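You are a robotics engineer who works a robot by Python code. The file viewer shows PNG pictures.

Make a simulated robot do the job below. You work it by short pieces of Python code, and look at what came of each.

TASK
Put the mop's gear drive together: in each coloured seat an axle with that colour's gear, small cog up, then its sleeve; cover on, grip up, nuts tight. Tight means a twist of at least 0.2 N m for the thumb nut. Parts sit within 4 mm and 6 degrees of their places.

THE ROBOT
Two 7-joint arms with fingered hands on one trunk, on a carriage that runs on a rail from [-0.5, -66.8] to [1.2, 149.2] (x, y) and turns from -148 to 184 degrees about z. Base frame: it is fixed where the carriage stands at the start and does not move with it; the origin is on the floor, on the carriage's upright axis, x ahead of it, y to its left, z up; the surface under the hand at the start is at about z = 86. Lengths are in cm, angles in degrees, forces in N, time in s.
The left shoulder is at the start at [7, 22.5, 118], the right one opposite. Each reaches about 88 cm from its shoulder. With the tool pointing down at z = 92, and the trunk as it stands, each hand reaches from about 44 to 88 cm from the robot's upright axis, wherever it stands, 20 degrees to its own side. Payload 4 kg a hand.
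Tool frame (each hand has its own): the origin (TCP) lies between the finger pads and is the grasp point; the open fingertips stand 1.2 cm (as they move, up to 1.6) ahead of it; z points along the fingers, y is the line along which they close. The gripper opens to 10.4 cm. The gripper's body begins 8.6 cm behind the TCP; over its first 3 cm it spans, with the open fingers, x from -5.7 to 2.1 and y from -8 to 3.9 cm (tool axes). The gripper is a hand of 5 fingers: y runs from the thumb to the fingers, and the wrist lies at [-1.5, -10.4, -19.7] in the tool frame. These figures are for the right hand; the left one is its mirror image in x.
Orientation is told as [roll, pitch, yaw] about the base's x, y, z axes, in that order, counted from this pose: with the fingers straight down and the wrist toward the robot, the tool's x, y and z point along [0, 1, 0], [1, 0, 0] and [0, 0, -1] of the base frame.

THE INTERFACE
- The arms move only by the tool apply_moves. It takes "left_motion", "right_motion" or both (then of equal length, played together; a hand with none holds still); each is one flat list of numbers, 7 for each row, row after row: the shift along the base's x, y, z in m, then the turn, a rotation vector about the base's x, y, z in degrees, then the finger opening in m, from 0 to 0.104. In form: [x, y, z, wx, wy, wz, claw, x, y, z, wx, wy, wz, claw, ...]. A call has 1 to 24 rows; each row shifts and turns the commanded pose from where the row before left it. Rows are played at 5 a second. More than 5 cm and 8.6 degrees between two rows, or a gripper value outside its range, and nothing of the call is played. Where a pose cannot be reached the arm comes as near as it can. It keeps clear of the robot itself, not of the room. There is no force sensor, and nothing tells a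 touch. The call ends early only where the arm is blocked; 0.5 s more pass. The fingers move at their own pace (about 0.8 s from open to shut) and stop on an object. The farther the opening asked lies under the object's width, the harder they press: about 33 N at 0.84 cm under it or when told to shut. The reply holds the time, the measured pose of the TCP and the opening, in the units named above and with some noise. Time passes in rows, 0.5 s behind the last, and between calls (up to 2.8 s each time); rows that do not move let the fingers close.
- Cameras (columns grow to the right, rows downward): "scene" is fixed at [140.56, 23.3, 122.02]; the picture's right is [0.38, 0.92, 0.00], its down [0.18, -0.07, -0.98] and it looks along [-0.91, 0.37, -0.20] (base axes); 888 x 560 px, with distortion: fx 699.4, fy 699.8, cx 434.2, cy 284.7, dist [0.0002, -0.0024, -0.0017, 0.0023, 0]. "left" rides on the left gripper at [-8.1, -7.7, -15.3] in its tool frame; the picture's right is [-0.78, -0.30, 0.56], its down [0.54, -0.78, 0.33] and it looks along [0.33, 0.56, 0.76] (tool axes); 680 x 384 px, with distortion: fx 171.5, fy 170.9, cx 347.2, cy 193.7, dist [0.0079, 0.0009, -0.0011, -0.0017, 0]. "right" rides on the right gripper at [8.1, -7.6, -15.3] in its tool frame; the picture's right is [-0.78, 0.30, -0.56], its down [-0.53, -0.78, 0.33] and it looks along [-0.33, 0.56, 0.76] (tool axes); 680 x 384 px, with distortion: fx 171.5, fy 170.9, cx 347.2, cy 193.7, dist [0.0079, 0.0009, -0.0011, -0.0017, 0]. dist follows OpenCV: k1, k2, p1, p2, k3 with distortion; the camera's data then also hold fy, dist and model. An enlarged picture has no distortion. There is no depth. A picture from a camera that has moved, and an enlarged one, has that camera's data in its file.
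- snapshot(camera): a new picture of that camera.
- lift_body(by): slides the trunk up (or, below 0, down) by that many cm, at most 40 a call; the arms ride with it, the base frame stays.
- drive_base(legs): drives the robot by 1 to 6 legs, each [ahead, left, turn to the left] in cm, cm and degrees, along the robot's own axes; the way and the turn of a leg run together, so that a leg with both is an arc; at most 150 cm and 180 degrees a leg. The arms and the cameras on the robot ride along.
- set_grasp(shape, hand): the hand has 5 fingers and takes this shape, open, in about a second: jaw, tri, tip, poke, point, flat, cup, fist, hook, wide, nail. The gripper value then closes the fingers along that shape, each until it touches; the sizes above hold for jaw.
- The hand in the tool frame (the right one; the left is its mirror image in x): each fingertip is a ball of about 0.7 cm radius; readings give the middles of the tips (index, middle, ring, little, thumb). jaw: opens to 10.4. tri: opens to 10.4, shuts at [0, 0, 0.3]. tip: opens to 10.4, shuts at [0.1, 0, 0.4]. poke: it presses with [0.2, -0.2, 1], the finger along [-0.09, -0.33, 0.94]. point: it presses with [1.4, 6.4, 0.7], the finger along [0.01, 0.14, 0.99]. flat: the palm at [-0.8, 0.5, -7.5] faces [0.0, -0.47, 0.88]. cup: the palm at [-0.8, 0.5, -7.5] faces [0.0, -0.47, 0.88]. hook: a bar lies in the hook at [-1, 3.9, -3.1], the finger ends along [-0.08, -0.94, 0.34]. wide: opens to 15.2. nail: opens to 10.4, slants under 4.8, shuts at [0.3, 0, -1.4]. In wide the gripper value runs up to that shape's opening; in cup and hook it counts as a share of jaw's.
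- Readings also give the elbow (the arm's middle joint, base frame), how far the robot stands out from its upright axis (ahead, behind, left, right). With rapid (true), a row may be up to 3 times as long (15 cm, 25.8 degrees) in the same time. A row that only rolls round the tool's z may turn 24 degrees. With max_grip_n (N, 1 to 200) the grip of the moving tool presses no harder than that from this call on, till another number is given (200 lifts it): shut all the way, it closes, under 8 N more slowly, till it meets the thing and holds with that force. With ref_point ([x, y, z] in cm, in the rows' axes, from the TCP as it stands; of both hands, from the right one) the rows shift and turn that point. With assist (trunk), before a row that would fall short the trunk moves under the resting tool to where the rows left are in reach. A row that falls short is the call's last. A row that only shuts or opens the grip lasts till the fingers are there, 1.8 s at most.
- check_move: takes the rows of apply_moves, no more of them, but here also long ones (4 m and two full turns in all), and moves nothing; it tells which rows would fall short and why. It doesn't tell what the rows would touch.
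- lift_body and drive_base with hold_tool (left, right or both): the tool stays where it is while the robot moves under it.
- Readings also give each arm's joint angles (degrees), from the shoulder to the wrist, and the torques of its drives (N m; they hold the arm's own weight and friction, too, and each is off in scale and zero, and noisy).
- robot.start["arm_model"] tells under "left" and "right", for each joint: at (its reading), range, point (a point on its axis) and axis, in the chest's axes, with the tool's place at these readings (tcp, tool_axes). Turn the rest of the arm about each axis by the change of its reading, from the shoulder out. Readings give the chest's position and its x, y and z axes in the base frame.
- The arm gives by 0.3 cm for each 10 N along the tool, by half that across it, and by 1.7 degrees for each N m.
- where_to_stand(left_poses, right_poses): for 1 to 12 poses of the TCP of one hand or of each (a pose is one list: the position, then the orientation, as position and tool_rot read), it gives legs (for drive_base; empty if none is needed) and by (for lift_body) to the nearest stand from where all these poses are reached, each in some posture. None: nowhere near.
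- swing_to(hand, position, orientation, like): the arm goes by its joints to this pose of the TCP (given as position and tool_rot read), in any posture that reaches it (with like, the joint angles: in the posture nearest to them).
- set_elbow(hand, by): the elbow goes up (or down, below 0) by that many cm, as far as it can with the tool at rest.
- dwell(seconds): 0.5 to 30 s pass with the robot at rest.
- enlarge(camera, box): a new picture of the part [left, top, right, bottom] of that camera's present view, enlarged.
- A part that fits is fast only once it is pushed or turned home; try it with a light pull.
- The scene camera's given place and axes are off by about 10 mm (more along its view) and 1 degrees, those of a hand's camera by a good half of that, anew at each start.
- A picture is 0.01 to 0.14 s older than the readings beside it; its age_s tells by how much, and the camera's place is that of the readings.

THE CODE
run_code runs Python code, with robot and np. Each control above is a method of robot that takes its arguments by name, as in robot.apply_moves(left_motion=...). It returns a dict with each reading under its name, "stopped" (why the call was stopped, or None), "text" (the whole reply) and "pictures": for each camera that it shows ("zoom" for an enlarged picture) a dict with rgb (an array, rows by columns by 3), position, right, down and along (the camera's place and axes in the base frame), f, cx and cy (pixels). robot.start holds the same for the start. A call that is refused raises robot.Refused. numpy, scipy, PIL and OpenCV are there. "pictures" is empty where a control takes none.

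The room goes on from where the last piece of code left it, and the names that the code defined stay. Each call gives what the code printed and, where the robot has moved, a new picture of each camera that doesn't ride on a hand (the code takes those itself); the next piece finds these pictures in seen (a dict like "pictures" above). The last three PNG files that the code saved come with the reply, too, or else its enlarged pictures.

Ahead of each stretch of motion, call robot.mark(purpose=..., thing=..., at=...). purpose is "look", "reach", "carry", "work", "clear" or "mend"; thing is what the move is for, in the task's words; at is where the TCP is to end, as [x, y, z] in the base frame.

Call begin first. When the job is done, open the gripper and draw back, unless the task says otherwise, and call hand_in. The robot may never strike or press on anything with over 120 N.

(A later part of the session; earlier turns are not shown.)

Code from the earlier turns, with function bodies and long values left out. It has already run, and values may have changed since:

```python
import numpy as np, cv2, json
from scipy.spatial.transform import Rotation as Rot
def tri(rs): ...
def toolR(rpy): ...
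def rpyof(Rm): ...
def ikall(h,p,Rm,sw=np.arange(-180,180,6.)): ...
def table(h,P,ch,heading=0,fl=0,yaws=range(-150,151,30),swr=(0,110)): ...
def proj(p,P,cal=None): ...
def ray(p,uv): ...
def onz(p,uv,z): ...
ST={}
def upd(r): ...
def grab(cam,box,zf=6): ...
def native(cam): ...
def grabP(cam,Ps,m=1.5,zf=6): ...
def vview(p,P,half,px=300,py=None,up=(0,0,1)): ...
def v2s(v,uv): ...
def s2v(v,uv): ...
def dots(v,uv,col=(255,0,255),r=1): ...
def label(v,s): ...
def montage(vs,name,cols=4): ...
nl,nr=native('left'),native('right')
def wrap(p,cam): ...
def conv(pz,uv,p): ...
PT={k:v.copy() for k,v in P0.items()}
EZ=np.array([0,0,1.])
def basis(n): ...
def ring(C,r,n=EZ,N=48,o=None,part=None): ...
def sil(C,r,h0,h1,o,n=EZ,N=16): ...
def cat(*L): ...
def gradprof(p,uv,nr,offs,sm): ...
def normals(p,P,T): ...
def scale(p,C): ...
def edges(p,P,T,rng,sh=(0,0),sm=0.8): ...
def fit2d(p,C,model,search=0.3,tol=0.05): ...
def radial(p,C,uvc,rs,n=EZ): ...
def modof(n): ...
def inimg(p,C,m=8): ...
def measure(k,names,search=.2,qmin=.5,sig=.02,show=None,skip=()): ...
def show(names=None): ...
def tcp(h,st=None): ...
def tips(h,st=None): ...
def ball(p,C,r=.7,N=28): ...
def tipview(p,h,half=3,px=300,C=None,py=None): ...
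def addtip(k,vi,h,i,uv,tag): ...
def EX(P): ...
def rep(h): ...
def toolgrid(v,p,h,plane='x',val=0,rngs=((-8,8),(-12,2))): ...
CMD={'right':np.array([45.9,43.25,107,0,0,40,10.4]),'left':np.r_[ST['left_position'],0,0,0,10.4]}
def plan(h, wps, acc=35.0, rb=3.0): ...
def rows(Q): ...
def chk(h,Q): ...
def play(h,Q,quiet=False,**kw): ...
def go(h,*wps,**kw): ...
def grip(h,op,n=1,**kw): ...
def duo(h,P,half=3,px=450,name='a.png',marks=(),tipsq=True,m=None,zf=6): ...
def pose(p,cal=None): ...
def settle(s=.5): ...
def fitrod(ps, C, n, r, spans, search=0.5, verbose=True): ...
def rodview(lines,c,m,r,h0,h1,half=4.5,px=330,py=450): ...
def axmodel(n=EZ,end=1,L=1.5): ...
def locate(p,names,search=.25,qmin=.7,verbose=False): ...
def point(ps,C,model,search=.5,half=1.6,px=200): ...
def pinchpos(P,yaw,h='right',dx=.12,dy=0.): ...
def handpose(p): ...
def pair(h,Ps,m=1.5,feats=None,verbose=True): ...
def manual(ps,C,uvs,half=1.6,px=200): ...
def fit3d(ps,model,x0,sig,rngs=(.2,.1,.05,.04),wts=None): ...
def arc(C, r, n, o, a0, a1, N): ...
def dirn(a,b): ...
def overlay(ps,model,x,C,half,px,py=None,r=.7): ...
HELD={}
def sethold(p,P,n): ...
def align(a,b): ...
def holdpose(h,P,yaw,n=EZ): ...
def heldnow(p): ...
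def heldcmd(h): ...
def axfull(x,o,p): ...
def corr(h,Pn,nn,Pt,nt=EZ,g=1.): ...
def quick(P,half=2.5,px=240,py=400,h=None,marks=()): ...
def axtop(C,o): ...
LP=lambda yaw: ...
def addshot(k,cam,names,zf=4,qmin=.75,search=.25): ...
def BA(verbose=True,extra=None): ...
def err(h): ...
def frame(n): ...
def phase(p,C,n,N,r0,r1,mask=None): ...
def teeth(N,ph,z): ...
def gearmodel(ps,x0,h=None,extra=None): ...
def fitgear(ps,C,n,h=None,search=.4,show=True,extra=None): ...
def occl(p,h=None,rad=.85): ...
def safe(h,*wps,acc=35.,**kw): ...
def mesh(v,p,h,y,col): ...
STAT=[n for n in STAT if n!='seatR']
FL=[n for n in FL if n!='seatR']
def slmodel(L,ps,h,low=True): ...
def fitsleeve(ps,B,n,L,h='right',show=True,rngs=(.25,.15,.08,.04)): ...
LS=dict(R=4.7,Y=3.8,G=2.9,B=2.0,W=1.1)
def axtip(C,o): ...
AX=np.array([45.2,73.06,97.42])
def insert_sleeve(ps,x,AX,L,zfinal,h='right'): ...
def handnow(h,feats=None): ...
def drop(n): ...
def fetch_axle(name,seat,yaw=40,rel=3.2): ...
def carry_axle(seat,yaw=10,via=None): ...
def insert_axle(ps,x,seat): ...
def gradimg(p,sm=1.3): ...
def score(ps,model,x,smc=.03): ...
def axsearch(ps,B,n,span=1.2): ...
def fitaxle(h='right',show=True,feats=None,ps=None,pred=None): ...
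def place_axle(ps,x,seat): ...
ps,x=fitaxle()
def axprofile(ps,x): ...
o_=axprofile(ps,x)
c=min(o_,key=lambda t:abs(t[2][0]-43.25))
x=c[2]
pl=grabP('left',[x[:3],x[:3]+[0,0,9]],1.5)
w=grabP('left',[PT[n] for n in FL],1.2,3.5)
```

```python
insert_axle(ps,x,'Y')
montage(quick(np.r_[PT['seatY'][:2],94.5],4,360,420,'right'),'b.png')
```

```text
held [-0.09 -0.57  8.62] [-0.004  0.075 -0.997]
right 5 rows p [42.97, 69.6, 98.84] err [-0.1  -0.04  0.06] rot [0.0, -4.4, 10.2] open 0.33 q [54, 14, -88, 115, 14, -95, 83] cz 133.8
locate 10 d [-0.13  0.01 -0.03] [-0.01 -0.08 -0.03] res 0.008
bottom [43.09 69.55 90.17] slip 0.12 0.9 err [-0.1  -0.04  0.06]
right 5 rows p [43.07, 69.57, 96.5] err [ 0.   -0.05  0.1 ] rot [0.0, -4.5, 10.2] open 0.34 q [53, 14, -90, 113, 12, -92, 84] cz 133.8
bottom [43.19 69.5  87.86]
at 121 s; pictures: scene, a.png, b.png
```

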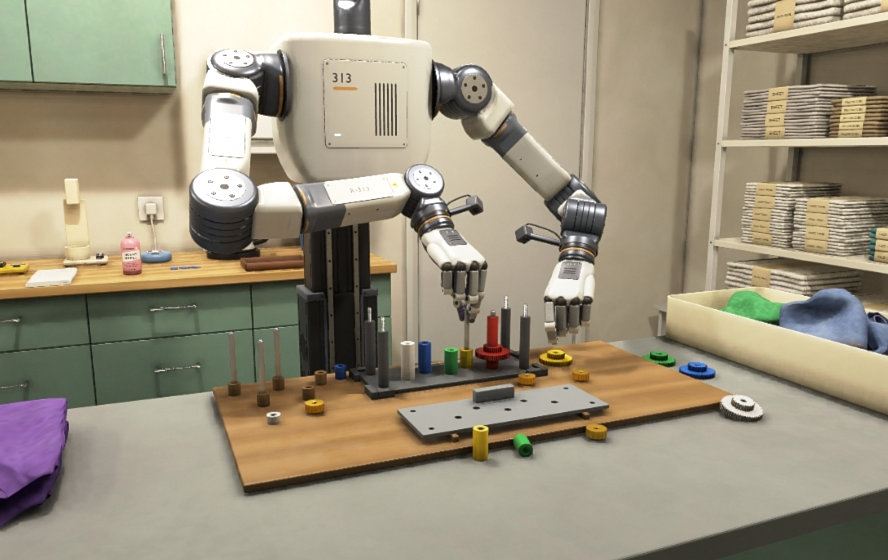

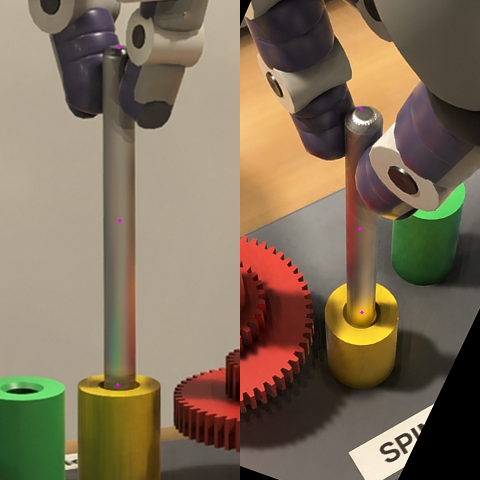

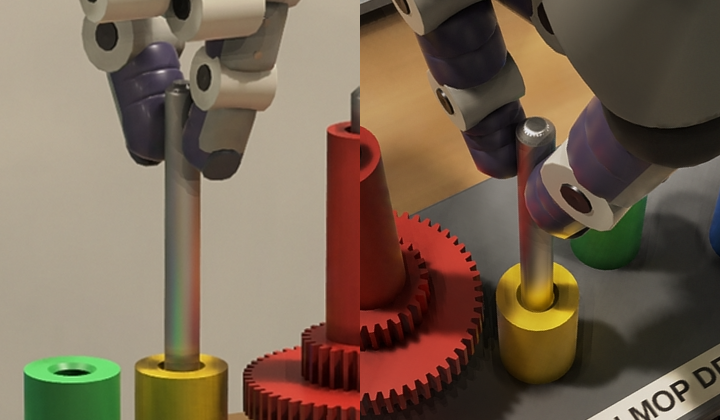

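```python
robot.mark(purpose='clear',thing='axle in the yellow seat',at=[43.1,69.6,101.5])
grip('right',2.2,quiet=True)
x0=CMD['right'][:3].copy(); SL=PT['slY']; T=pinchpos([SL[0],SL[1],92.5],15,dx=.03)
robot.mark(purpose='reach',thing='yellow sleeve',at=[T[0],T[1],89.3])
safe('right',(x0+[0,0,5],None,None,12,2),((T[0]-6,T[1]+2,101),15,3.3,22,5),(T,15,3.3,16)); settle()
def axcheck(c,h='left'):
    A=np.r_[PT['seat'+c][:2],97.42]; ps=pair(h,[A],1.5,feats=FL if h=='left' else STAT)
    P,e,vs=point(ps,A,axtip,.25); print('axle',c,P.round(3),e); return P,vs
AXP={'R':AX}
AXP['Y'],vs=axcheck('Y'); montage(vs,'b.png')
ps=pair('left',[np.r_[AX[:2],91]],3,feats=FL); xR=fitgear(ps,np.r_[AX[:2],91.71],EZ,None,search=.05,show=False)
GY=PT['gY']; ps=pair('left',[GY-[0,0,.8]],3.2,feats=FL); x=fitgear(ps,GY,EZ,'left'); pp,Rm=handpose(ps[1]); print(pp,Rm.T@(x[:3]-pp),ST['left_fingertips'],ST['left_opening'])
```

```text
right 13 rows p [70.92, 58.05, 92.55] err [ 0.09 -0.03  0.05] rot [0.1, 0.1, 15.1] open 3.38 q [62, 15, -78, 59, 42, -49, 39] cz 133.6
locate 13 d [-0.03  0.01  0.02] [ 0.04 -0.    0.07] res 0.01
axle Y [42.975 69.388 97.541] [0.18 0.18]
locate 13 d [-0.03  0.01  0.02] [ 0.04 -0.01  0.07] res 0.01
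gear [45.201 73.053 91.702  0.002 -0.002] ph [4.32 1.53] (4.41 1.53) q 0.56 0.21 0.34 [0.005 0.005 0.005 0.002 0.002]
locate 12 d [-0.02  0.02  0.02] [0.04 0.   0.07] res 0.008
gear [44.274 85.553 88.907 -0.002  0.002] ph [-2.56 -2.05] (-2.41 -2.03) q 0.91 0.52 0.50 [0.003 0.003 0.005 0.003 0.003]
[44.501 85.75  90.381] [-0.298 -0.015  1.475] [[-0.14, 2.58, -1.39], [0.89, -0.39, -4.69], [2.52, -0.7, -5.45], [3.63, -0.93, -6.15], [-0.14, -2.72, -1.57]] 3.73
at 126 s; pictures: scene, b.png, a.png
```

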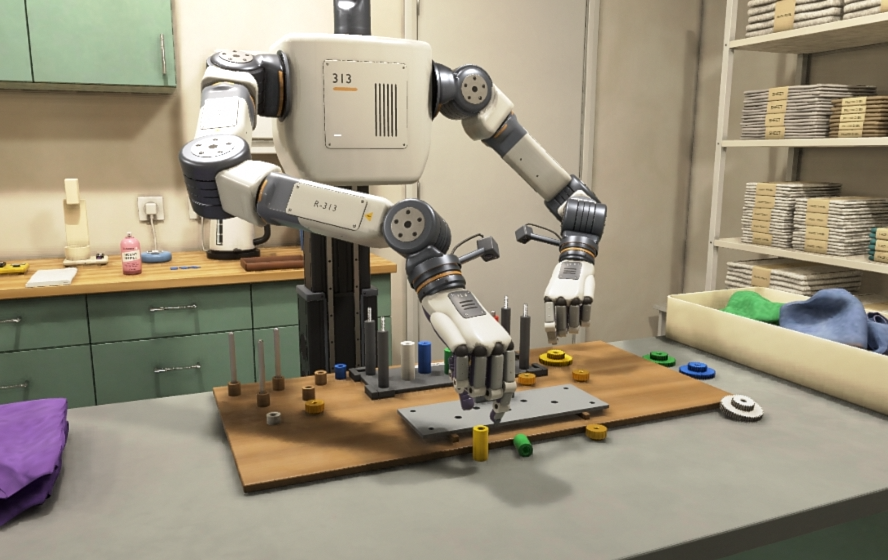

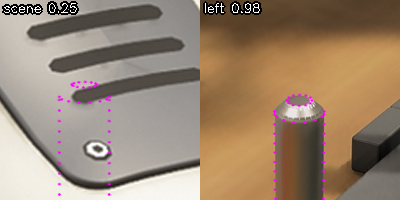

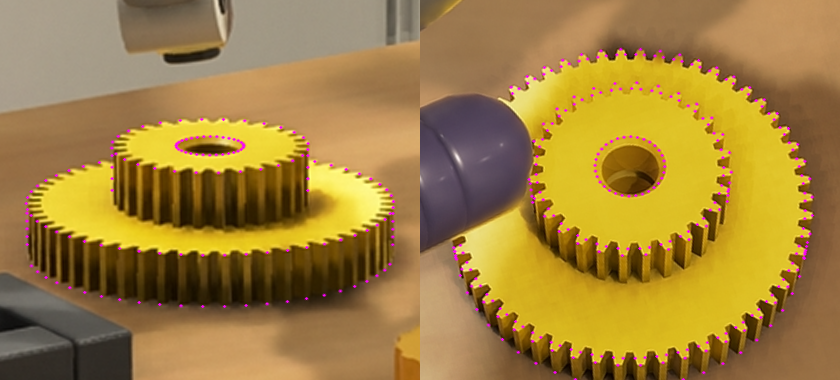

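```python
def axsingle(c,h='left',show='b.png'):
    A=np.r_[PT['seat'+c][:2],97.42]; p=grabP(h,[A],1.5); F=FL if h=='left' else STAT
    w=grabP(h,[PT[n] for n in F],1.2,3.5); locate(w,F); p['d']=w['d']
    uv,q,pts=fit2d(p,A,axtip,.3); P,e=tri([ray(p,uv),(A,EZ)]); P2=onz(p,uv,97.42); print('axle',c,'on the seat axis',P.round(2),np.round(e,3),'at z 97.42',P2.round(2),round(q,2))
    return P2
AXP['Y']=axsingle('Y')
def pick_gear(G,name,target,pp,dz=0.,dx=.33):
    T=pinchpos([G[0],G[1],0],CMD['left'][3:6],'left',dx=dx); T=CMD['left'][:3]+.7*(T-pp); T[2]=G[2]-1.66+dz
    go('left',(T,None,None,4))
    grip('left',0,max_grip_n=8); print(ST['left_fingertips'][0],ST['left_fingertips'][4])
    robot.mark(purpose='carry',thing=name+' gear onto its axle',at=target)
    go('left',(T+[0,0,.5],None,None,1.5,.1),(T+[0,0,2.4],None,None,4)); settle(); print(ST['left_fingertips'][0],ST['left_fingertips'][4],ST['left_opening'])
    ps=pair('left',[G+[0,0,1.5]],3.2,feats=FL); x=fitgear(ps,G+[0,0,2.3],EZ,'left'); setgear(ps[1],x); return ps,x
GPH={}
def setgear(p,x):
    n=dirn(x[3],x[4]); sethold(p,x[:3],n); pp,Rm=handpose(p); GPH['v']=Rm.T@frame(n)@[np.cos(x[6]),np.sin(x[6]),0]
drop('gY')
ps,x=pick_gear(x[:3].copy(),'yellow',[43.3,69.6,91],pp)
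```

```text
axle Y on the seat axis [43.07 69.47 97.41] [0.005 0.005] at z 97.42 [43.07 69.49 97.42] 0.98
left 5 rows p [44.65, 85.73, 87.24] err [ 0.1  -0.08 -0.01] rot [-0.2, 0.1, -45.2] open 3.76 q [3, 47, -26, 109, 53, -52, -18] cz 133.6
left 1 rows p [44.43, 85.73, 87.29] err [-0.12 -0.08  0.04] rot [-0.1, 0.2, -45.2] open 2.42 q [3, 47, -26, 109, 53, -52, -18] cz 133.6
[-0.34, 1.68, -1.42] [-0.17, -2.13, -1.44]
left 5 rows p [44.67, 85.77, 89.73] err [ 0.12 -0.04  0.08] rot [-0.1, 0.2, -45.2] open 2.13 q [4, 49, -25, 112, 54, -54, -15] cz 133.6
[-0.21, 1.72, -1.3] [-0.2, -1.96, -1.5] 2.13
locate 11 d [-0.17  0.07  0.04] [-0.01 -0.06 -0.04] res 0.009
gear [44.289 85.561 91.174 -0.007 -0.02 ] ph [-1.07 -0.76] (-1.01 -0.59) q 0.85 0.40 0.24 [0.004 0.004 0.006 0.003 0.003]
held [-0.35 -0.01 -1.55] [-0.02   0.006 -1.   ]
at 131 s; pictures: scene, a.png
```

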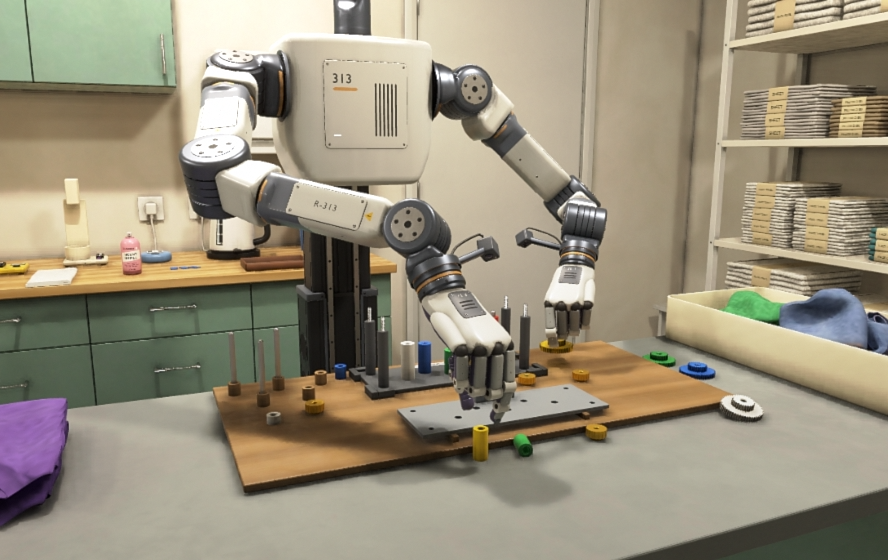

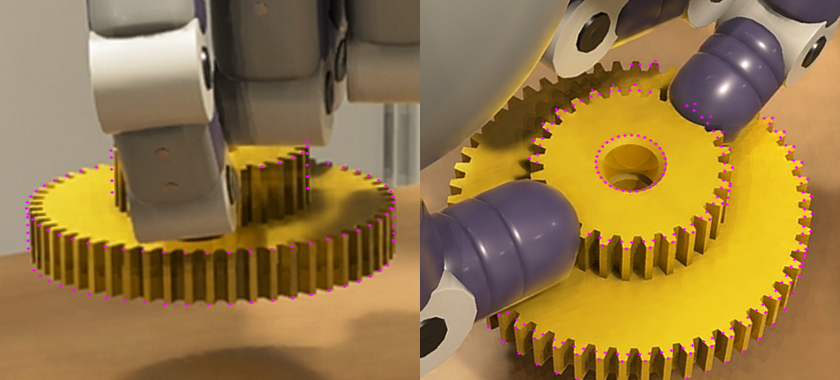

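```python
def creep(x):
    old=HELD['left']; settle(.5)
    ps=pair('left',[x[:3]-[0,0,.8]],3.2,feats=FL); x=fitgear(ps,x[:3],dirn(x[3],x[4]),'left',show=False); setgear(ps[1],x)
    assert np.linalg.norm(old[0]-HELD['left'][0])<.06 and np.linalg.norm(old[1]-HELD['left'][1])<.02
def wantphase(Cp,phs,Cn):
    th=np.degrees(np.arctan2(Cn[1]-Cp[1],Cn[0]-Cp[0])); d=(th-phs)%(360/28)
    return (th+180+d*28/54+180/54)%(360/54)
def wrapp(a,p=360/54): return (a+p/2)%p-p/2
def meshyaw(yaw,want):
    _,r=holdpose('left',[0,0,0],yaw); v=toolR(r)@GPH['v']; return yaw+wrapp(want-np.degrees(np.arctan2(v[1],v[0])))
def carry_gear(c,yaw,want,scene=True,mid=None):
    A=AXP[c]; yaw=meshyaw(yaw,want); p1,r1=holdpose('left',A+[0,0,1.7+.6],yaw); print('yaw',round(yaw,1)); x0=CMD['left'].copy()
    d=p1[:2]-x0[:2]; d/=np.linalg.norm(d); m=x0[:2]+(2*d if mid is None else mid)
    safe('left',((m[0],m[1],100.4),None,None,12,2.5),((p1[0],p1[1],100.4),r1,None,16,1.5),(p1,r1,None,5),acc=20); settle()
    print(ST['left_fingertips'][0],ST['left_fingertips'][4],ST['left_opening'])
    C,n=heldcmd('left'); ps=pair('left',[C-[0,0,1.2]],3.2,feats=FL); C,n=heldnow(ps[1]); print('pred',C,n)
    x=fitgear(ps if scene else ps[1:],C,n,'left'); print('off',(x[:2]-A[:2]).round(2),'phase error',round(wrapp(np.degrees(x[6])-want),2)); return ps,x
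creep(x)
want=wantphase(xR[:2],np.degrees(xR[5]),PT['seatY'][:2]); print(want)
AXP['Y']=np.array([43.07,69.48,97.42])
ps,x=carry_gear('Y',-80,want,scene=False,mid=np.array([0,-.5]))
```

```text
locate 11 d [-0.16  0.07  0.03] [-0.01 -0.06 -0.05] res 0.008
gear [44.289 85.54  91.169 -0.007 -0.02 ] ph [-1.06 -0.77] (-1.03 -0.61) q 0.84 0.40 0.24 [0.004 0.004 0.005 0.002 0.003]
held [-0.35 -0.01 -1.55] [-0.021  0.006 -1.   ]
4.306398986165886
yaw -80.1
left 14 rows p [43.36, 69.47, 98.11] err [-0.02 -0.05 -0.05] rot [-1.3, -0.2, -80.3] open 2.12 q [28, 33, -42, 113, 65, -76, -29] cz 133.8
[-0.21, 1.72, -1.3] [-0.2, -1.96, -1.5] 2.12
locate 11 d [-0.01  0.1  -0.03] [ 0.04 -0.04 -0.03] res 0.011
pred [43.042 69.512 99.719] [ 0.001 -0.002  1.   ]
gear [43.05  69.501 99.705  0.005 -0.009] ph [ 2.46 -2.45] (2.37 -2.31) q 0.91 0.33 0.26 [0.013 0.01  0.026 0.006 0.005]
off [-0.02  0.02] phase error -0.09
at 135 s; pictures: scene, a.png
```

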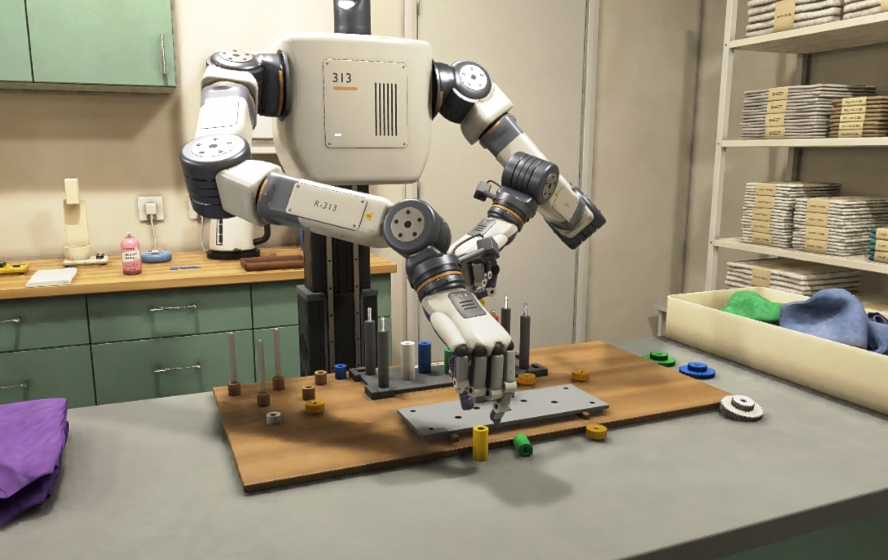

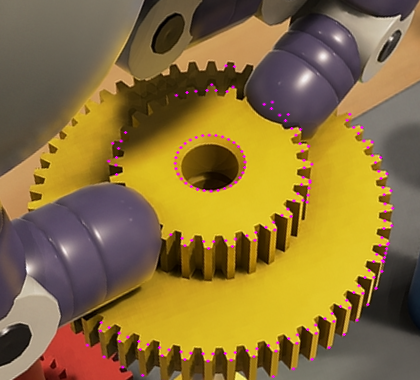

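```python
def yawby(r,a): return rpyof(Rot.from_euler('z',a,degrees=True).as_matrix()@toolR(r))
def insert_gear(ps,x,c,want,short=.25):
    A=AXP[c]; setgear(ps[1],x); n=dirn(x[3],x[4])
    p2,r2=corr('left',x[:3],n,A+[0,0,1.7+.3],g=.6)
    go('left',(p2,r2,None,2,.1),(p2-[0,0,2.9],None,None,2.5))
    C,n=heldcmd('left'); ps=pair('left',[C-[0,0,1.2]],3.2,feats=FL); C,n=heldnow(ps[1]); x=fitgear(ps[1:],C,n,'left',search=.08)
    pe=wrapp(np.degrees(x[6])-want); print('slip',(x[:3]-C).round(2),'phase error',round(pe,2),'err',err('left').round(2))
    assert x[2]<96.9 and np.hypot(x[3],x[4])<.04
    zf=PT['seat'+c][2]+1.7; dz=C[2]-zf-short; p3=CMD['left'][:3]-[0,0,dz]; r3=yawby(CMD['left'][3:6],-pe if abs(pe)>.3 else 0)
    p3[:2]+=.5*(A[:2]-C[:2])
    if dz>1.3: go('left',(p3+[0,0,.8],r3,None,4,.1),(p3,None,None,1.5))
    else: go('left',(p3,r3,None,1.5))
    C,n=heldcmd('left'); ps=pair('left',[C-[0,0,1.2]],4.5,feats=FL); C,n=heldnow(ps[1]); x=fitgear(ps[1:],C,n,'left',search=.08,show=False)
    print('slip',(x[:3]-C).round(2),'above its seat',round(x[2]-zf,2),'phase error',round(wrapp(np.degrees(x[6])-want),2))
    montage([vview(ps[1],C,5,520,480)],'b.png'); return x
x=insert_gear(ps,x,'Y',want)
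```

```text
held [-0.34  0.01 -1.54] [-0.018  0.013 -1.   ]
left 7 rows p [43.42, 69.37, 95.01] err [ 0.01 -0.12  0.03] rot [-0.9, -0.9, -80.3] open 2.18 q [26, 33, -43, 110, 63, -72, -32] cz 133.8
locate 10 d [-0.03  0.08 -0.04] [ 0.    0.01 -0.06] res 0.01
gear [43.068 69.444 96.554  0.017  0.008] ph [-0.28  1.57] (-0.26 1.63) q 0.91 0.34 0.26 [0.013 0.01  0.026 0.005 0.005]
slip [ 0.    0.01 -0.  ] phase error -2.74 err [ 0.01 -0.12  0.03]
left 7 rows p [43.25, 69.42, 91.38] err [-0.16 -0.09  0.1 ] rot [-1.1, -1.0, -77.4] open 2.18 q [22, 33, -44, 107, 60, -67, -33] cz 133.8
locate 8 d [-0.    0.12  0.08] [-0.01 -0.09 -0.02] res 0.012
gear [43.117 69.456 92.787  0.014  0.009] ph [ 2.62 -2.15] (2.74 -2.08) q 0.87 0.30 0.26 [0.015 0.01  0.03  0.007 0.006]
slip [-0.    0.01  0.  ] above its seat 0.18 phase error 0.21
at 139 s; pictures: scene, a.png, b.png
```

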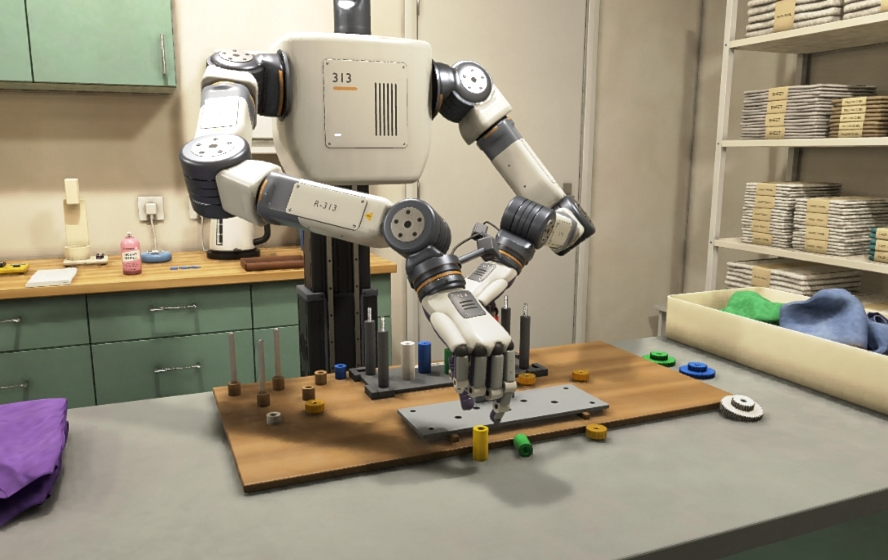

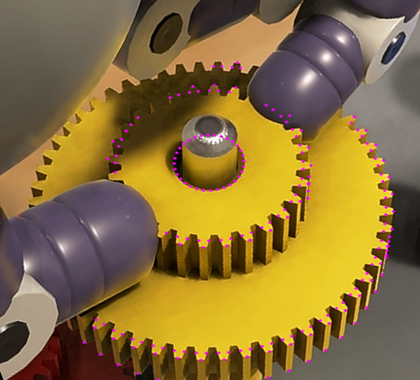

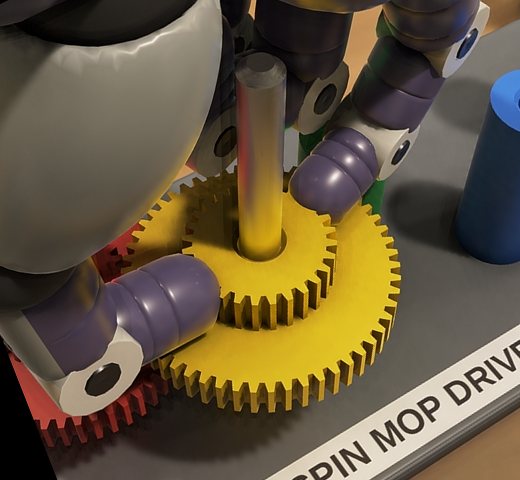

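```python
robot.mark(purpose='clear',thing='yellow gear',at=[43.4,69.5,101])
grip('left',3.6,quiet=True); print(ST['left_fingertips'][0],ST['left_fingertips'][4])
C=np.r_[AXP['Y'][:2],92.62]; ps=pair('left',[C-[0,0,1.2]],3.5,feats=FL); xY=fitgear(ps[1:],C,EZ,'left',search=.08)
nS=native('scene'); nl1=dict(nl)
for uv in[(667,338),(888,411)]: print('basket foot',onz(nS,uv,86))
for uv,uv2 in[((668,297),(398,285))]: print('rim',tri([ray(nS,uv),ray(nl,uv2)]))
for uv in[(604,342),(727,398)]: print('board corner',onz(nS,uv,87.2))
```

```text
[-0.3, 2.62, -1.44] [-0.18, -2.55, -1.5]
locate 8 d [-0.    0.11  0.08] [-0.   -0.07 -0.02] res 0.01
gear [43.142 69.444 92.552 -0.004 -0.001] ph [ 3.53 -1.27] (3.66 -1.25) q 0.87 0.44 0.30 [0.012 0.009 0.024 0.005 0.005]
basket foot [ 35.897 116.713  86.   ]
basket foot [ 79.371 118.186  86.   ]
rim (array([ 36.882, 113.769,  94.359]), [np.float64(1.2904743027264767), np.float64(1.290474302726488)])
board corner [ 37.091 100.788  87.2  ]
board corner [68.941 98.678 87.2  ]
at 140 s; pictures: scene, a.png
```

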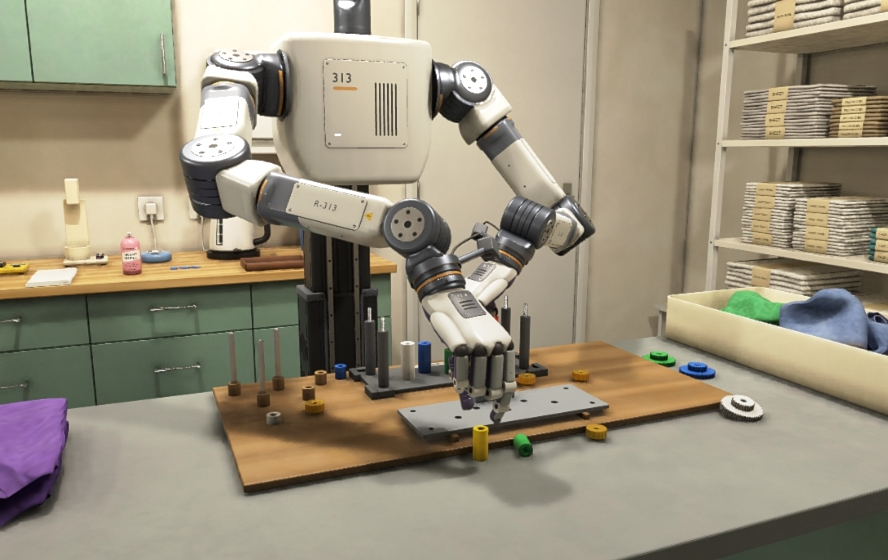

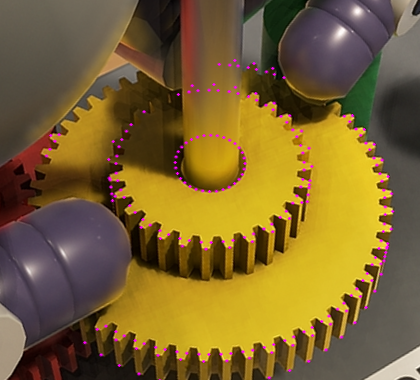

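```python
x0=CMD['left'].copy(); GG=PT['gG']; T=pinchpos([GG[0],GG[1],89.3],-15,'left',dx=.33)
robot.mark(purpose='reach',thing='green gear',at=[T[0],T[1],86.1])
safe('left',(x0[:3]+[.12,0,9.6],None,None,12,1.2),((T[0],T[1]-4,101),-20,3.7,22,5),(T,-15,3.7,16))
def pick_sleeve(c,name,yaw,depth=.5,lift=2.5,feats=None):
    SL=PT['sl'+c]; L=LS[c]; pp,Rm=handnow('right',feats)
    T=pinchpos([SL[0],SL[1],SL[2]-depth],yaw,dx=.03); T[:2]=CMD['right'][:2]+.8*(T-pp)[:2]
    robot.mark(purpose='reach',thing=name+' sleeve',at=T.tolist())
    go('right',(T,yaw,None,6))
    grip('right',0,max_grip_n=8); print(ST['right_fingertips'][0],ST['right_fingertips'][4])
    robot.mark(purpose='carry',thing=name+' sleeve onto its axle',at=[AXP[c][0],AXP[c][1],96])
    go('right',(T+[0,0,lift],None,None,5)); settle(); drop('sl'+c)
    B=SL+[0,0,lift-L]; ps=pair('right',[B,B+[0,0,L]],feats=feats); x=fitsleeve(ps,B,EZ,L); sethold(ps[1],x[:3],dirn(x[3],x[4])); return ps,x
FR2=STAT+['nut4']
ps,x=pick_sleeve('Y','yellow',15,feats=FR2)
```

```text
left 18 rows p [48.6, 103.93, 89.38] err [-0.01 -0.11  0.08] rot [0.2, 0.0, -15.1] open 3.72 q [-6, 54, -7, 99, 55, -47, -5] cz 133.9
locate 10 d [-0.03  0.05 -0.08] [0.01 0.02 0.01] res 0.003
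right 4 rows p [70.83, 58.01, 89.33] err [ 0.   -0.02  0.01] rot [0.1, 0.1, 15.1] open 3.38 q [60, 13, -78, 54, 41, -45, 38] cz 133.9
right 1 rows p [70.82, 57.98, 89.34] err [-0.01 -0.05  0.02] rot [0.0, 0.1, 15.0] open 1.42 q [60, 13, -78, 54, 41, -45, 38] cz 133.9
[0.1, 1.17, 0.38] [-0.02, -1.51, 0.38]
right 4 rows p [70.79, 58.01, 91.81] err [-0.04 -0.02 -0.01] rot [0.0, 0.0, 15.0] open 1.26 q [61, 14, -77, 58, 42, -48, 38] cz 133.9
locate 9 d [ 0.01  0.05 -0.02] [ 0.01  0.   -0.03] res 0.003
sleeve [70.734 58.075 88.508  0.014  0.007] 0.93 [0.008 0.006 0.003 0.002 0.002]
held [ 0.08 -0.01  3.26] [ 0.005  0.014 -1.   ]
at 148 s; pictures: scene, a.png
```

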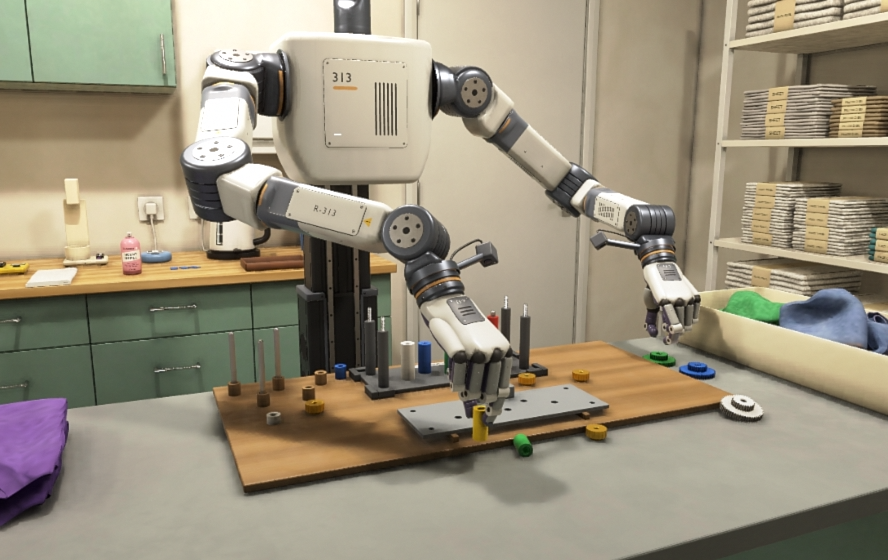

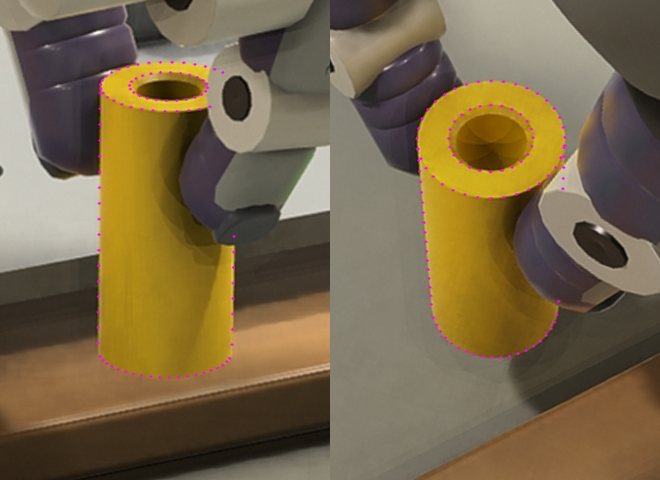

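```python
psG=pair('right',[[70.3,63.6,86.9]],2.6,feats=FR2)
def carry_sleeve(c,yaw,first=None):
    A=AXP[c]; L=LS[c]; p1,r1=holdpose('right',A+[0,0,.6],yaw); x0=CMD['right'].copy(); zt=99.8+HELD['right'][0][2]
    f=x0[:2]+first if first is not None else x0[:2]
    safe('right',((f[0],f[1],zt),None,None,16,4),((p1[0],p1[1],zt),r1,None,20,1.5),(p1,r1,None,6)); settle(); print(ST['right_opening'])
    B,n=heldcmd('right'); ps=pair('right',[B-[0,0,7],B+[0,0,L]],2.5); B,n=heldnow(ps[1]); print('pred',B,n)
    x=fitsleeve(ps,B,n,L)
    xg=fitgear(ps,np.r_[A[:2],PT['seat'+c][2]+1.7],EZ,None,search=.05,show=False); print('off',(x[:2]-A[:2]).round(2),'gear above seat',round(xg[2]-1.7-PT['seat'+c][2],3))
    return ps,x,xg
ps,x,xY=carry_sleeve('Y',5,np.array([-5,2]))
montage([vview(p,[70.3,63.6,86.9],2.6,400) for p in psG],'b.png')
```

```text
locate 9 d [ 0.01  0.05 -0.02] [ 0.01  0.   -0.03] res 0.002
right 13 rows p [43.06, 69.29, 101.1] err [ 0.02 -0.1  -0.18] rot [0.3, -0.9, 5.2] open 1.26 q [58, 12, -86, 116, 21, -101, 87] cz 133.8
1.26
locate 11 d [-0.11  0.05  0.05] [-0.04  0.06 -0.  ] res 0.008
pred [42.967 69.449 97.954] [-0.002 -0.001  1.   ]
sleeve [42.955 69.473 97.95   0.    -0.003] 0.78 [0.009 0.009 0.004 0.003 0.003]
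gear [43.124 69.454 92.594 -0.004  0.003] ph [ 3.39 -1.35] (3.45 -1.38) q 0.82 0.48 0.58 [0.003 0.003 0.004 0.002 0.002]
off [-0.12 -0.01] gear above seat -0.015
at 152 s; pictures: scene, a.png, b.png
```

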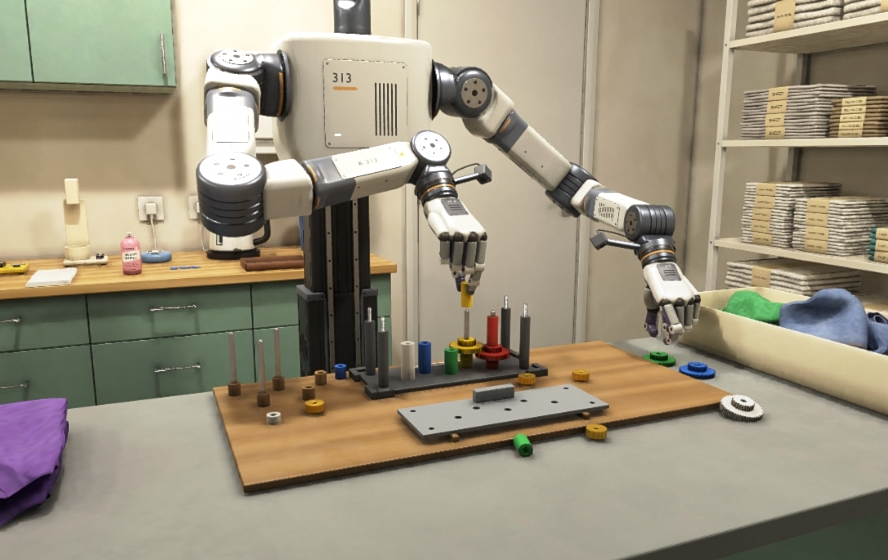

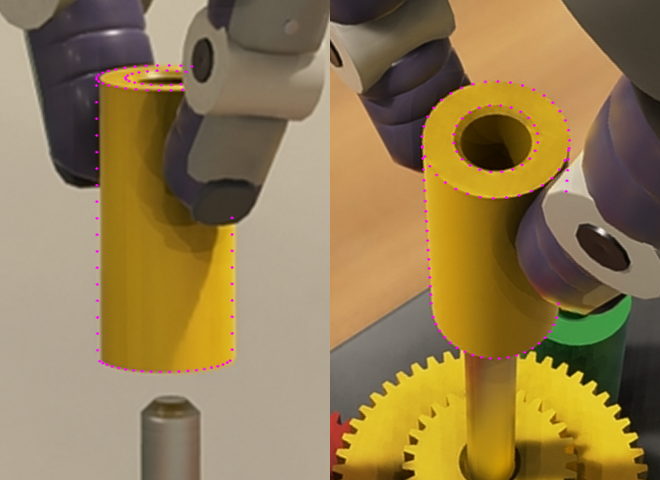

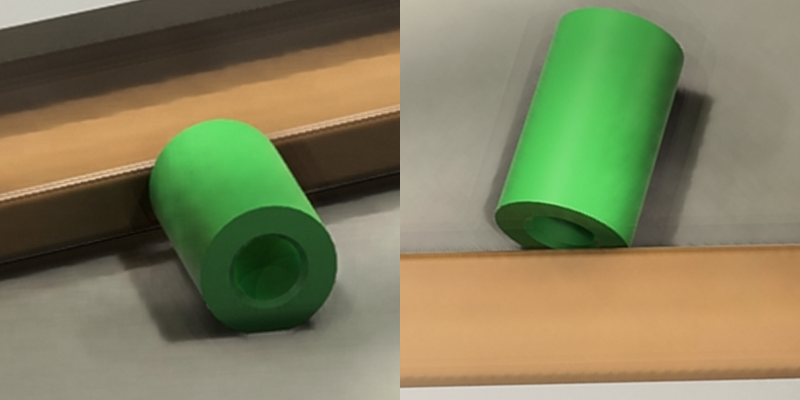

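```python
AXP['Y']=np.array([43.1,69.465,97.42])
insert_sleeve(ps,x,AXP['Y'],3.8,92.6)
montage(quick(np.r_[AXP['Y'][:2],94.5],4,360,420,'right'),'a.png')
```

```text
held [ 0.1  -0.02  3.27] [ 0.003  0.016 -1.   ]
right 5 rows p [43.08, 69.27, 99.68] err [-0.11 -0.12 -0.07] rot [0.3, -0.9, 5.3] open 1.26 q [57, 12, -87, 114, 20, -99, 87] cz 133.8
locate 9 d [-0.07  0.07 -0.05] [ 0.05 -0.07 -0.02] res 0.007
sleeve [43.096 69.434 96.468 -0.003 -0.001] 0.77 [0.008 0.009 0.004 0.002 0.003]
slip [-0.02  0.02  0.06]
right 6 rows p [43.21, 69.42, 95.88] err [0.02 0.03 0.05] rot [0.3, -0.9, 5.2] open 1.27 q [54, 13, -90, 111, 16, -94, 89] cz 133.5
[43.231 69.541 92.614]
at 155 s; pictures: scene, a.png
```

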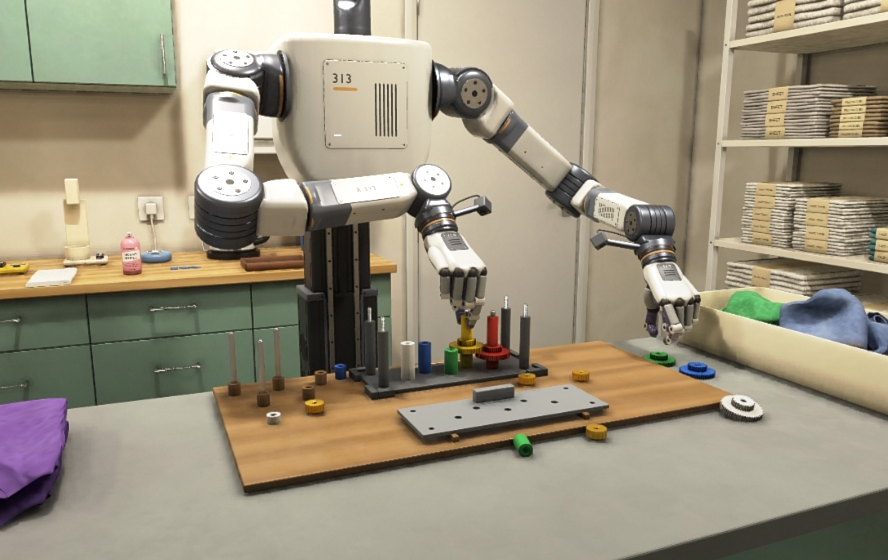

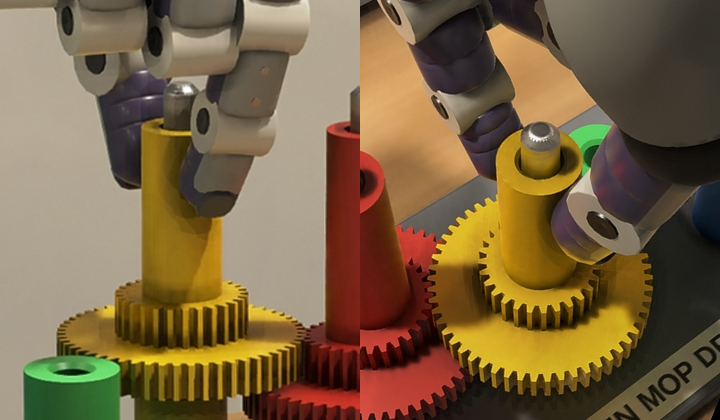

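```python
def axrefine(ps,x,S):
    # walk along the scene camera's line of sight and score the axle's end in the hand picture, leaving out the seat's own rims
    o=pose(ps[0])[0]; d=x[:3]-o; d/=np.linalg.norm(d); Tp=x[:3]+9.41*dirn(x[3],x[4]); p=ps[1]; oc=pose(p)[0]
    F=np.concatenate([proj(p,arc(S-dz*EZ,r,EZ,oc,-100,100,80)[0]) for r,dz in((.515,0),(.43,.05),(.415,.1),(1.05,0))]); s=scale(p,S); out=[]
    for t in np.arange(-1.2,1.21,.02):
        B=x[:3]+t*d; n=(Tp-B)/np.linalg.norm(Tp-B); P,T=arc(B+.2*n,.4,n,oc,-60,60,17); uv,nr=normals(p,P,T)
        g=gradprof(p,uv,nr,np.array([0.]),1.)[:,0]; near=np.min(np.linalg.norm(uv[:,None]-F[None],axis=2),1)<.045*s
        out.append((np.mean(np.sqrt(np.minimum(g,25))*np.where(near,.45,1))-.3*abs(t),B,n))
    sc,B,n=max(out,key=lambda t:t[0]); x2,q,_=fit3d(ps,axfull,np.r_[B,n[0]/n[2],n[1]/n[2]],[.03,.03,.03,.01,.01],(.04,.03)); return x2,q
def fitaxle(h='right',show=True,feats=None,ps=None,pred=None,S=None):
    B,n=pred or heldcmd(h); ps=ps or pair(h,[B,B+9.4*n],2,feats)
    if pred is None: B,n=heldnow(ps[1])
    x,q=axsearch(ps,B,n)
    if S is None: S=PT[min((k for k in PT if k.startswith('seat')),key=lambda k:np.linalg.norm(PT[k][:2]-B[:2]))]
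    if np.linalg.norm(S-B)<3: x,q=axrefine(ps,x,S)
    print('pred',B.round(2),'fit',x.round(3),round(q,2))
    montage(overlay(ps,axfull,x,x[:3]+[0,0,4],3.,200,400)+overlay(ps,axfull,x,x[:3]-[0,0,.3],1.3,200,400),'a.png')
    return ps,x
robot.mark(purpose='clear',thing='yellow sleeve',at=[43.2,69.4,102])
grip('right',2.9,quiet=True)
x,q=fetch_axle('ax2','green')
assert q>.6 and ST['right_opening']>.25 and x[2]>89.5
ps,x=carry_axle('G',10)
```

```text
right 14 rows p [45.85, 36.69, 98.68] err [-0.06 -0.04  0.08] rot [0.1, -0.1, 39.8] open 2.15 q [62, 75, -88, 119, 64, -35, 12] cz 133.6
locate 13 d [ 0.09 -0.16  0.07] [-0.04  0.02  0.03] res 0.006
hover offset [-0.01  0.08  0.06]
right 4 rows p [45.86, 36.67, 95.81] err [-0.04 -0.12  0.01] rot [0.1, -0.1, 39.8] open 2.19 q [58, 74, -88, 117, 60, -32, 13] cz 133.6
right 1 rows p [45.85, 36.66, 95.82] err [-0.05 -0.13  0.02] rot [0.1, -0.1, 39.8] open 0.09 q [58, 74, -88, 117, 60, -32, 13] cz 133.6
[[0.16, 0.98, 0.44], [-0.74, -0.32, -5.23], [-2.52, -0.69, -6.08], [-3.62, -0.68, -6.59], [-0.01, -0.79, 0.32]]
right 5 rows p [45.89, 36.75, 98.7] err [-0.01 -0.04  0.1 ] rot [0.0, -0.1, 39.8] open 0.06 q [61, 75, -87, 120, 63, -36, 12] cz 133.6
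locate 13 d [ 0.09 -0.17  0.07] [-0.04  0.02  0.02] res 0.004
[45.735 36.731 89.935  0.028  0.026] 0.83 0.06
held [ 0.14 -0.1   8.6 ] [ 0.002  0.04  -0.999]
Traceback (most recent call last):
  File "code72", line 23, in <module>
    assert q>.6 and ST['right_opening']>.25 and x[2]>89.5
           ^^^^^^^^^^^^^^^^^^^^^^^^^^^^^^^^^^^^^^^^^^^^^^
AssertionError
at 164 s; pictures: scene, a.png
```

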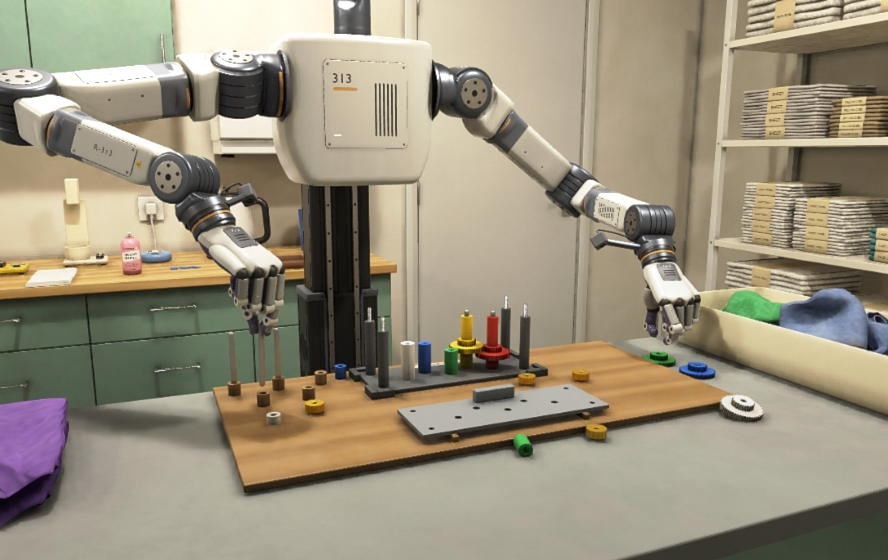

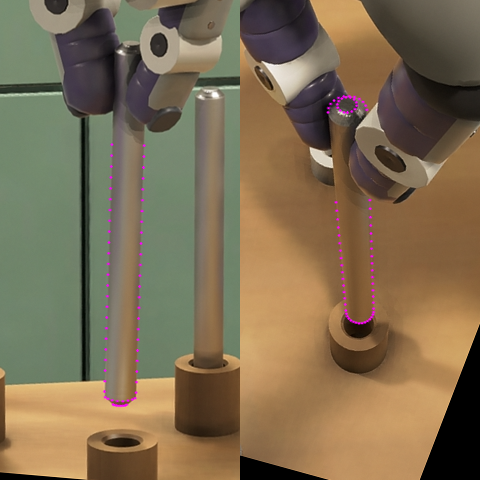

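```python
def carry_axle(seat,yaw=10,via=None):
    S=PT['seat'+seat]; p1,r1=holdpose('right',S+[0,0,.7],yaw); x0=CMD['right'].copy(); zt=99.4+HELD['right'][0][2]
    v=via if via is not None else (max(x0[0],43.5),x0[1]+1)
    safe('right',((x0[0],x0[1],x0[2]+2),None,None,10,2),((v[0],v[1],zt),None,None,14,3),((p1[0],p1[1],zt),r1,None,18,2.5),(p1,r1,None,9),acc=22); settle()
    drop('seat'+seat); ps,x=fitaxle(); print('seat',S.round(2),'off',(x[:3]-S).round(2),ST['right_opening']); return ps,x
ps,x=carry_axle('G',10,via=(45.5,41))
```

```text
right 17 rows p [45.02, 65.61, 100.87] err [ 0.11 -0.05 -0.24] rot [0.1, -2.4, 10.0] open 0.08 q [65, 21, -91, 119, 25, -91, 87] cz 133.5
locate 11 d [-0.17 -0.02 -0.05] [-0.14  0.02  0.05] res 0.01
pred [45.09 65.76 92.46] fit [45.042 65.967 92.484  0.005 -0.011] 0.61
seat [45.12 65.86 91.81] off [-0.08  0.11  0.68] 0.08
at 168 s; pictures: scene, a.png
```

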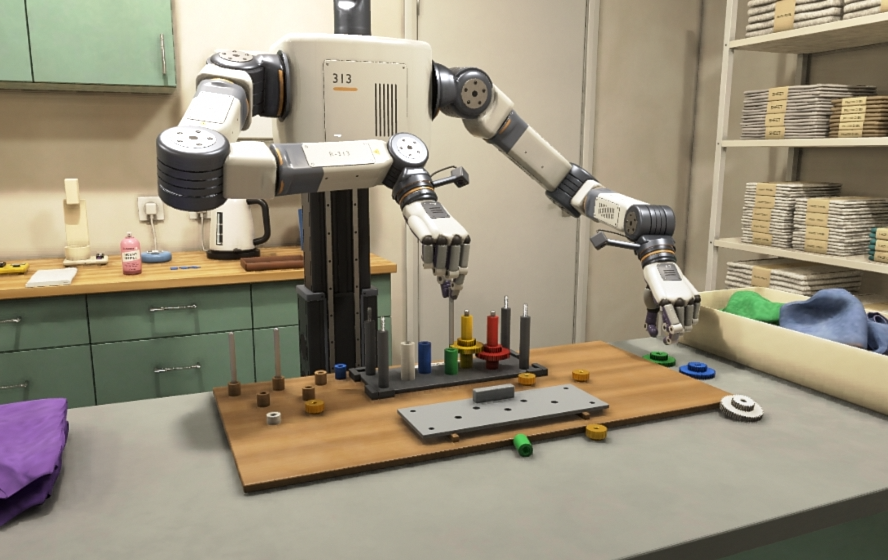

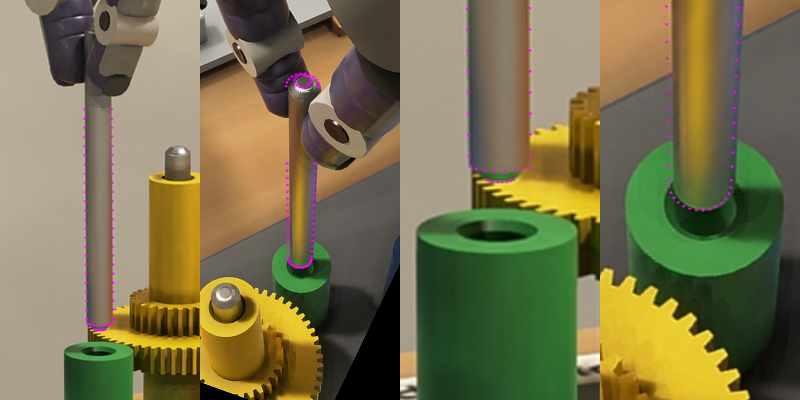

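```python
insert_axle(ps,x,'G')
def lying(x,o,p):
    C=x[:3]; n=np.array([np.cos(x[3])*np.cos(x[4]),np.sin(x[3])*np.cos(x[4]),np.sin(x[4])]); A=C-1.45*n; B=C+1.45*n
    nr,fr=(B,A) if (o-C)@n>0 else (A,B)
    L=[sil(A,.9,.15,2.75,o,n,12),arc(fr,.9,n,o,-70,70,16)]
    L+=[arc(nr,.9,n,o,-110,110,24),ring(nr,.515,n,24)] if p['cam']=='scene' else [arc(nr,.9,n,o,-100,100,24),arc(nr,.515,n,o,-80,80,10)]
    return cat(*L)
v0,v1=[vview(p,[70.3,63.6,86.9],2.6,400) for p in psG]
Bf=onz(psG[0],v2s(v0,(268,270)),86.78); An=onz(psG[1],v2s(v1,(165,232)),86.78); print(An,Bf)
xs,q,s_=fit3d(psG,lying,np.r_[(An+Bf)/2,np.arctan2(*(Bf-An)[[1,0]]),0],[.3,.3,.3,.1,.05]); print(xs,np.degrees(xs[3:]),q)
montage(overlay(psG,lying,xs,xs[:3],2.4,330),'b.png')
```

```text
held [ 0.35 -0.1   8.58] [-0.009  0.045 -0.999]
right 5 rows p [44.89, 65.54, 99.59] err [-0.06 -0.08 -0.04] rot [-0.6, -2.5, 10.1] open 0.08 q [63, 21, -92, 118, 23, -90, 87] cz 133.5
locate 10 d [-0.05 -0.05 -0.01] [-0.13 -0.08 -0.06] res 0.01
bottom [45.11 65.86 91.04] slip 0.09 0.91 err [-0.06 -0.08 -0.04]
right 6 rows p [44.9, 65.63, 96.51] err [-0.05  0.01  0.14] rot [-0.4, -2.6, 10.3] open 0.08 q [61, 20, -95, 115, 19, -86, 88] cz 133.6
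bottom [45.13 65.97 87.94]
[69.905 64.06  86.78 ] [72.462 63.348 86.78 ]
[71.229 63.686 86.849 -0.298  0.   ] [-17.062   0.015] 0.9190577864646912
at 171 s; pictures: scene, a.png, b.png
```

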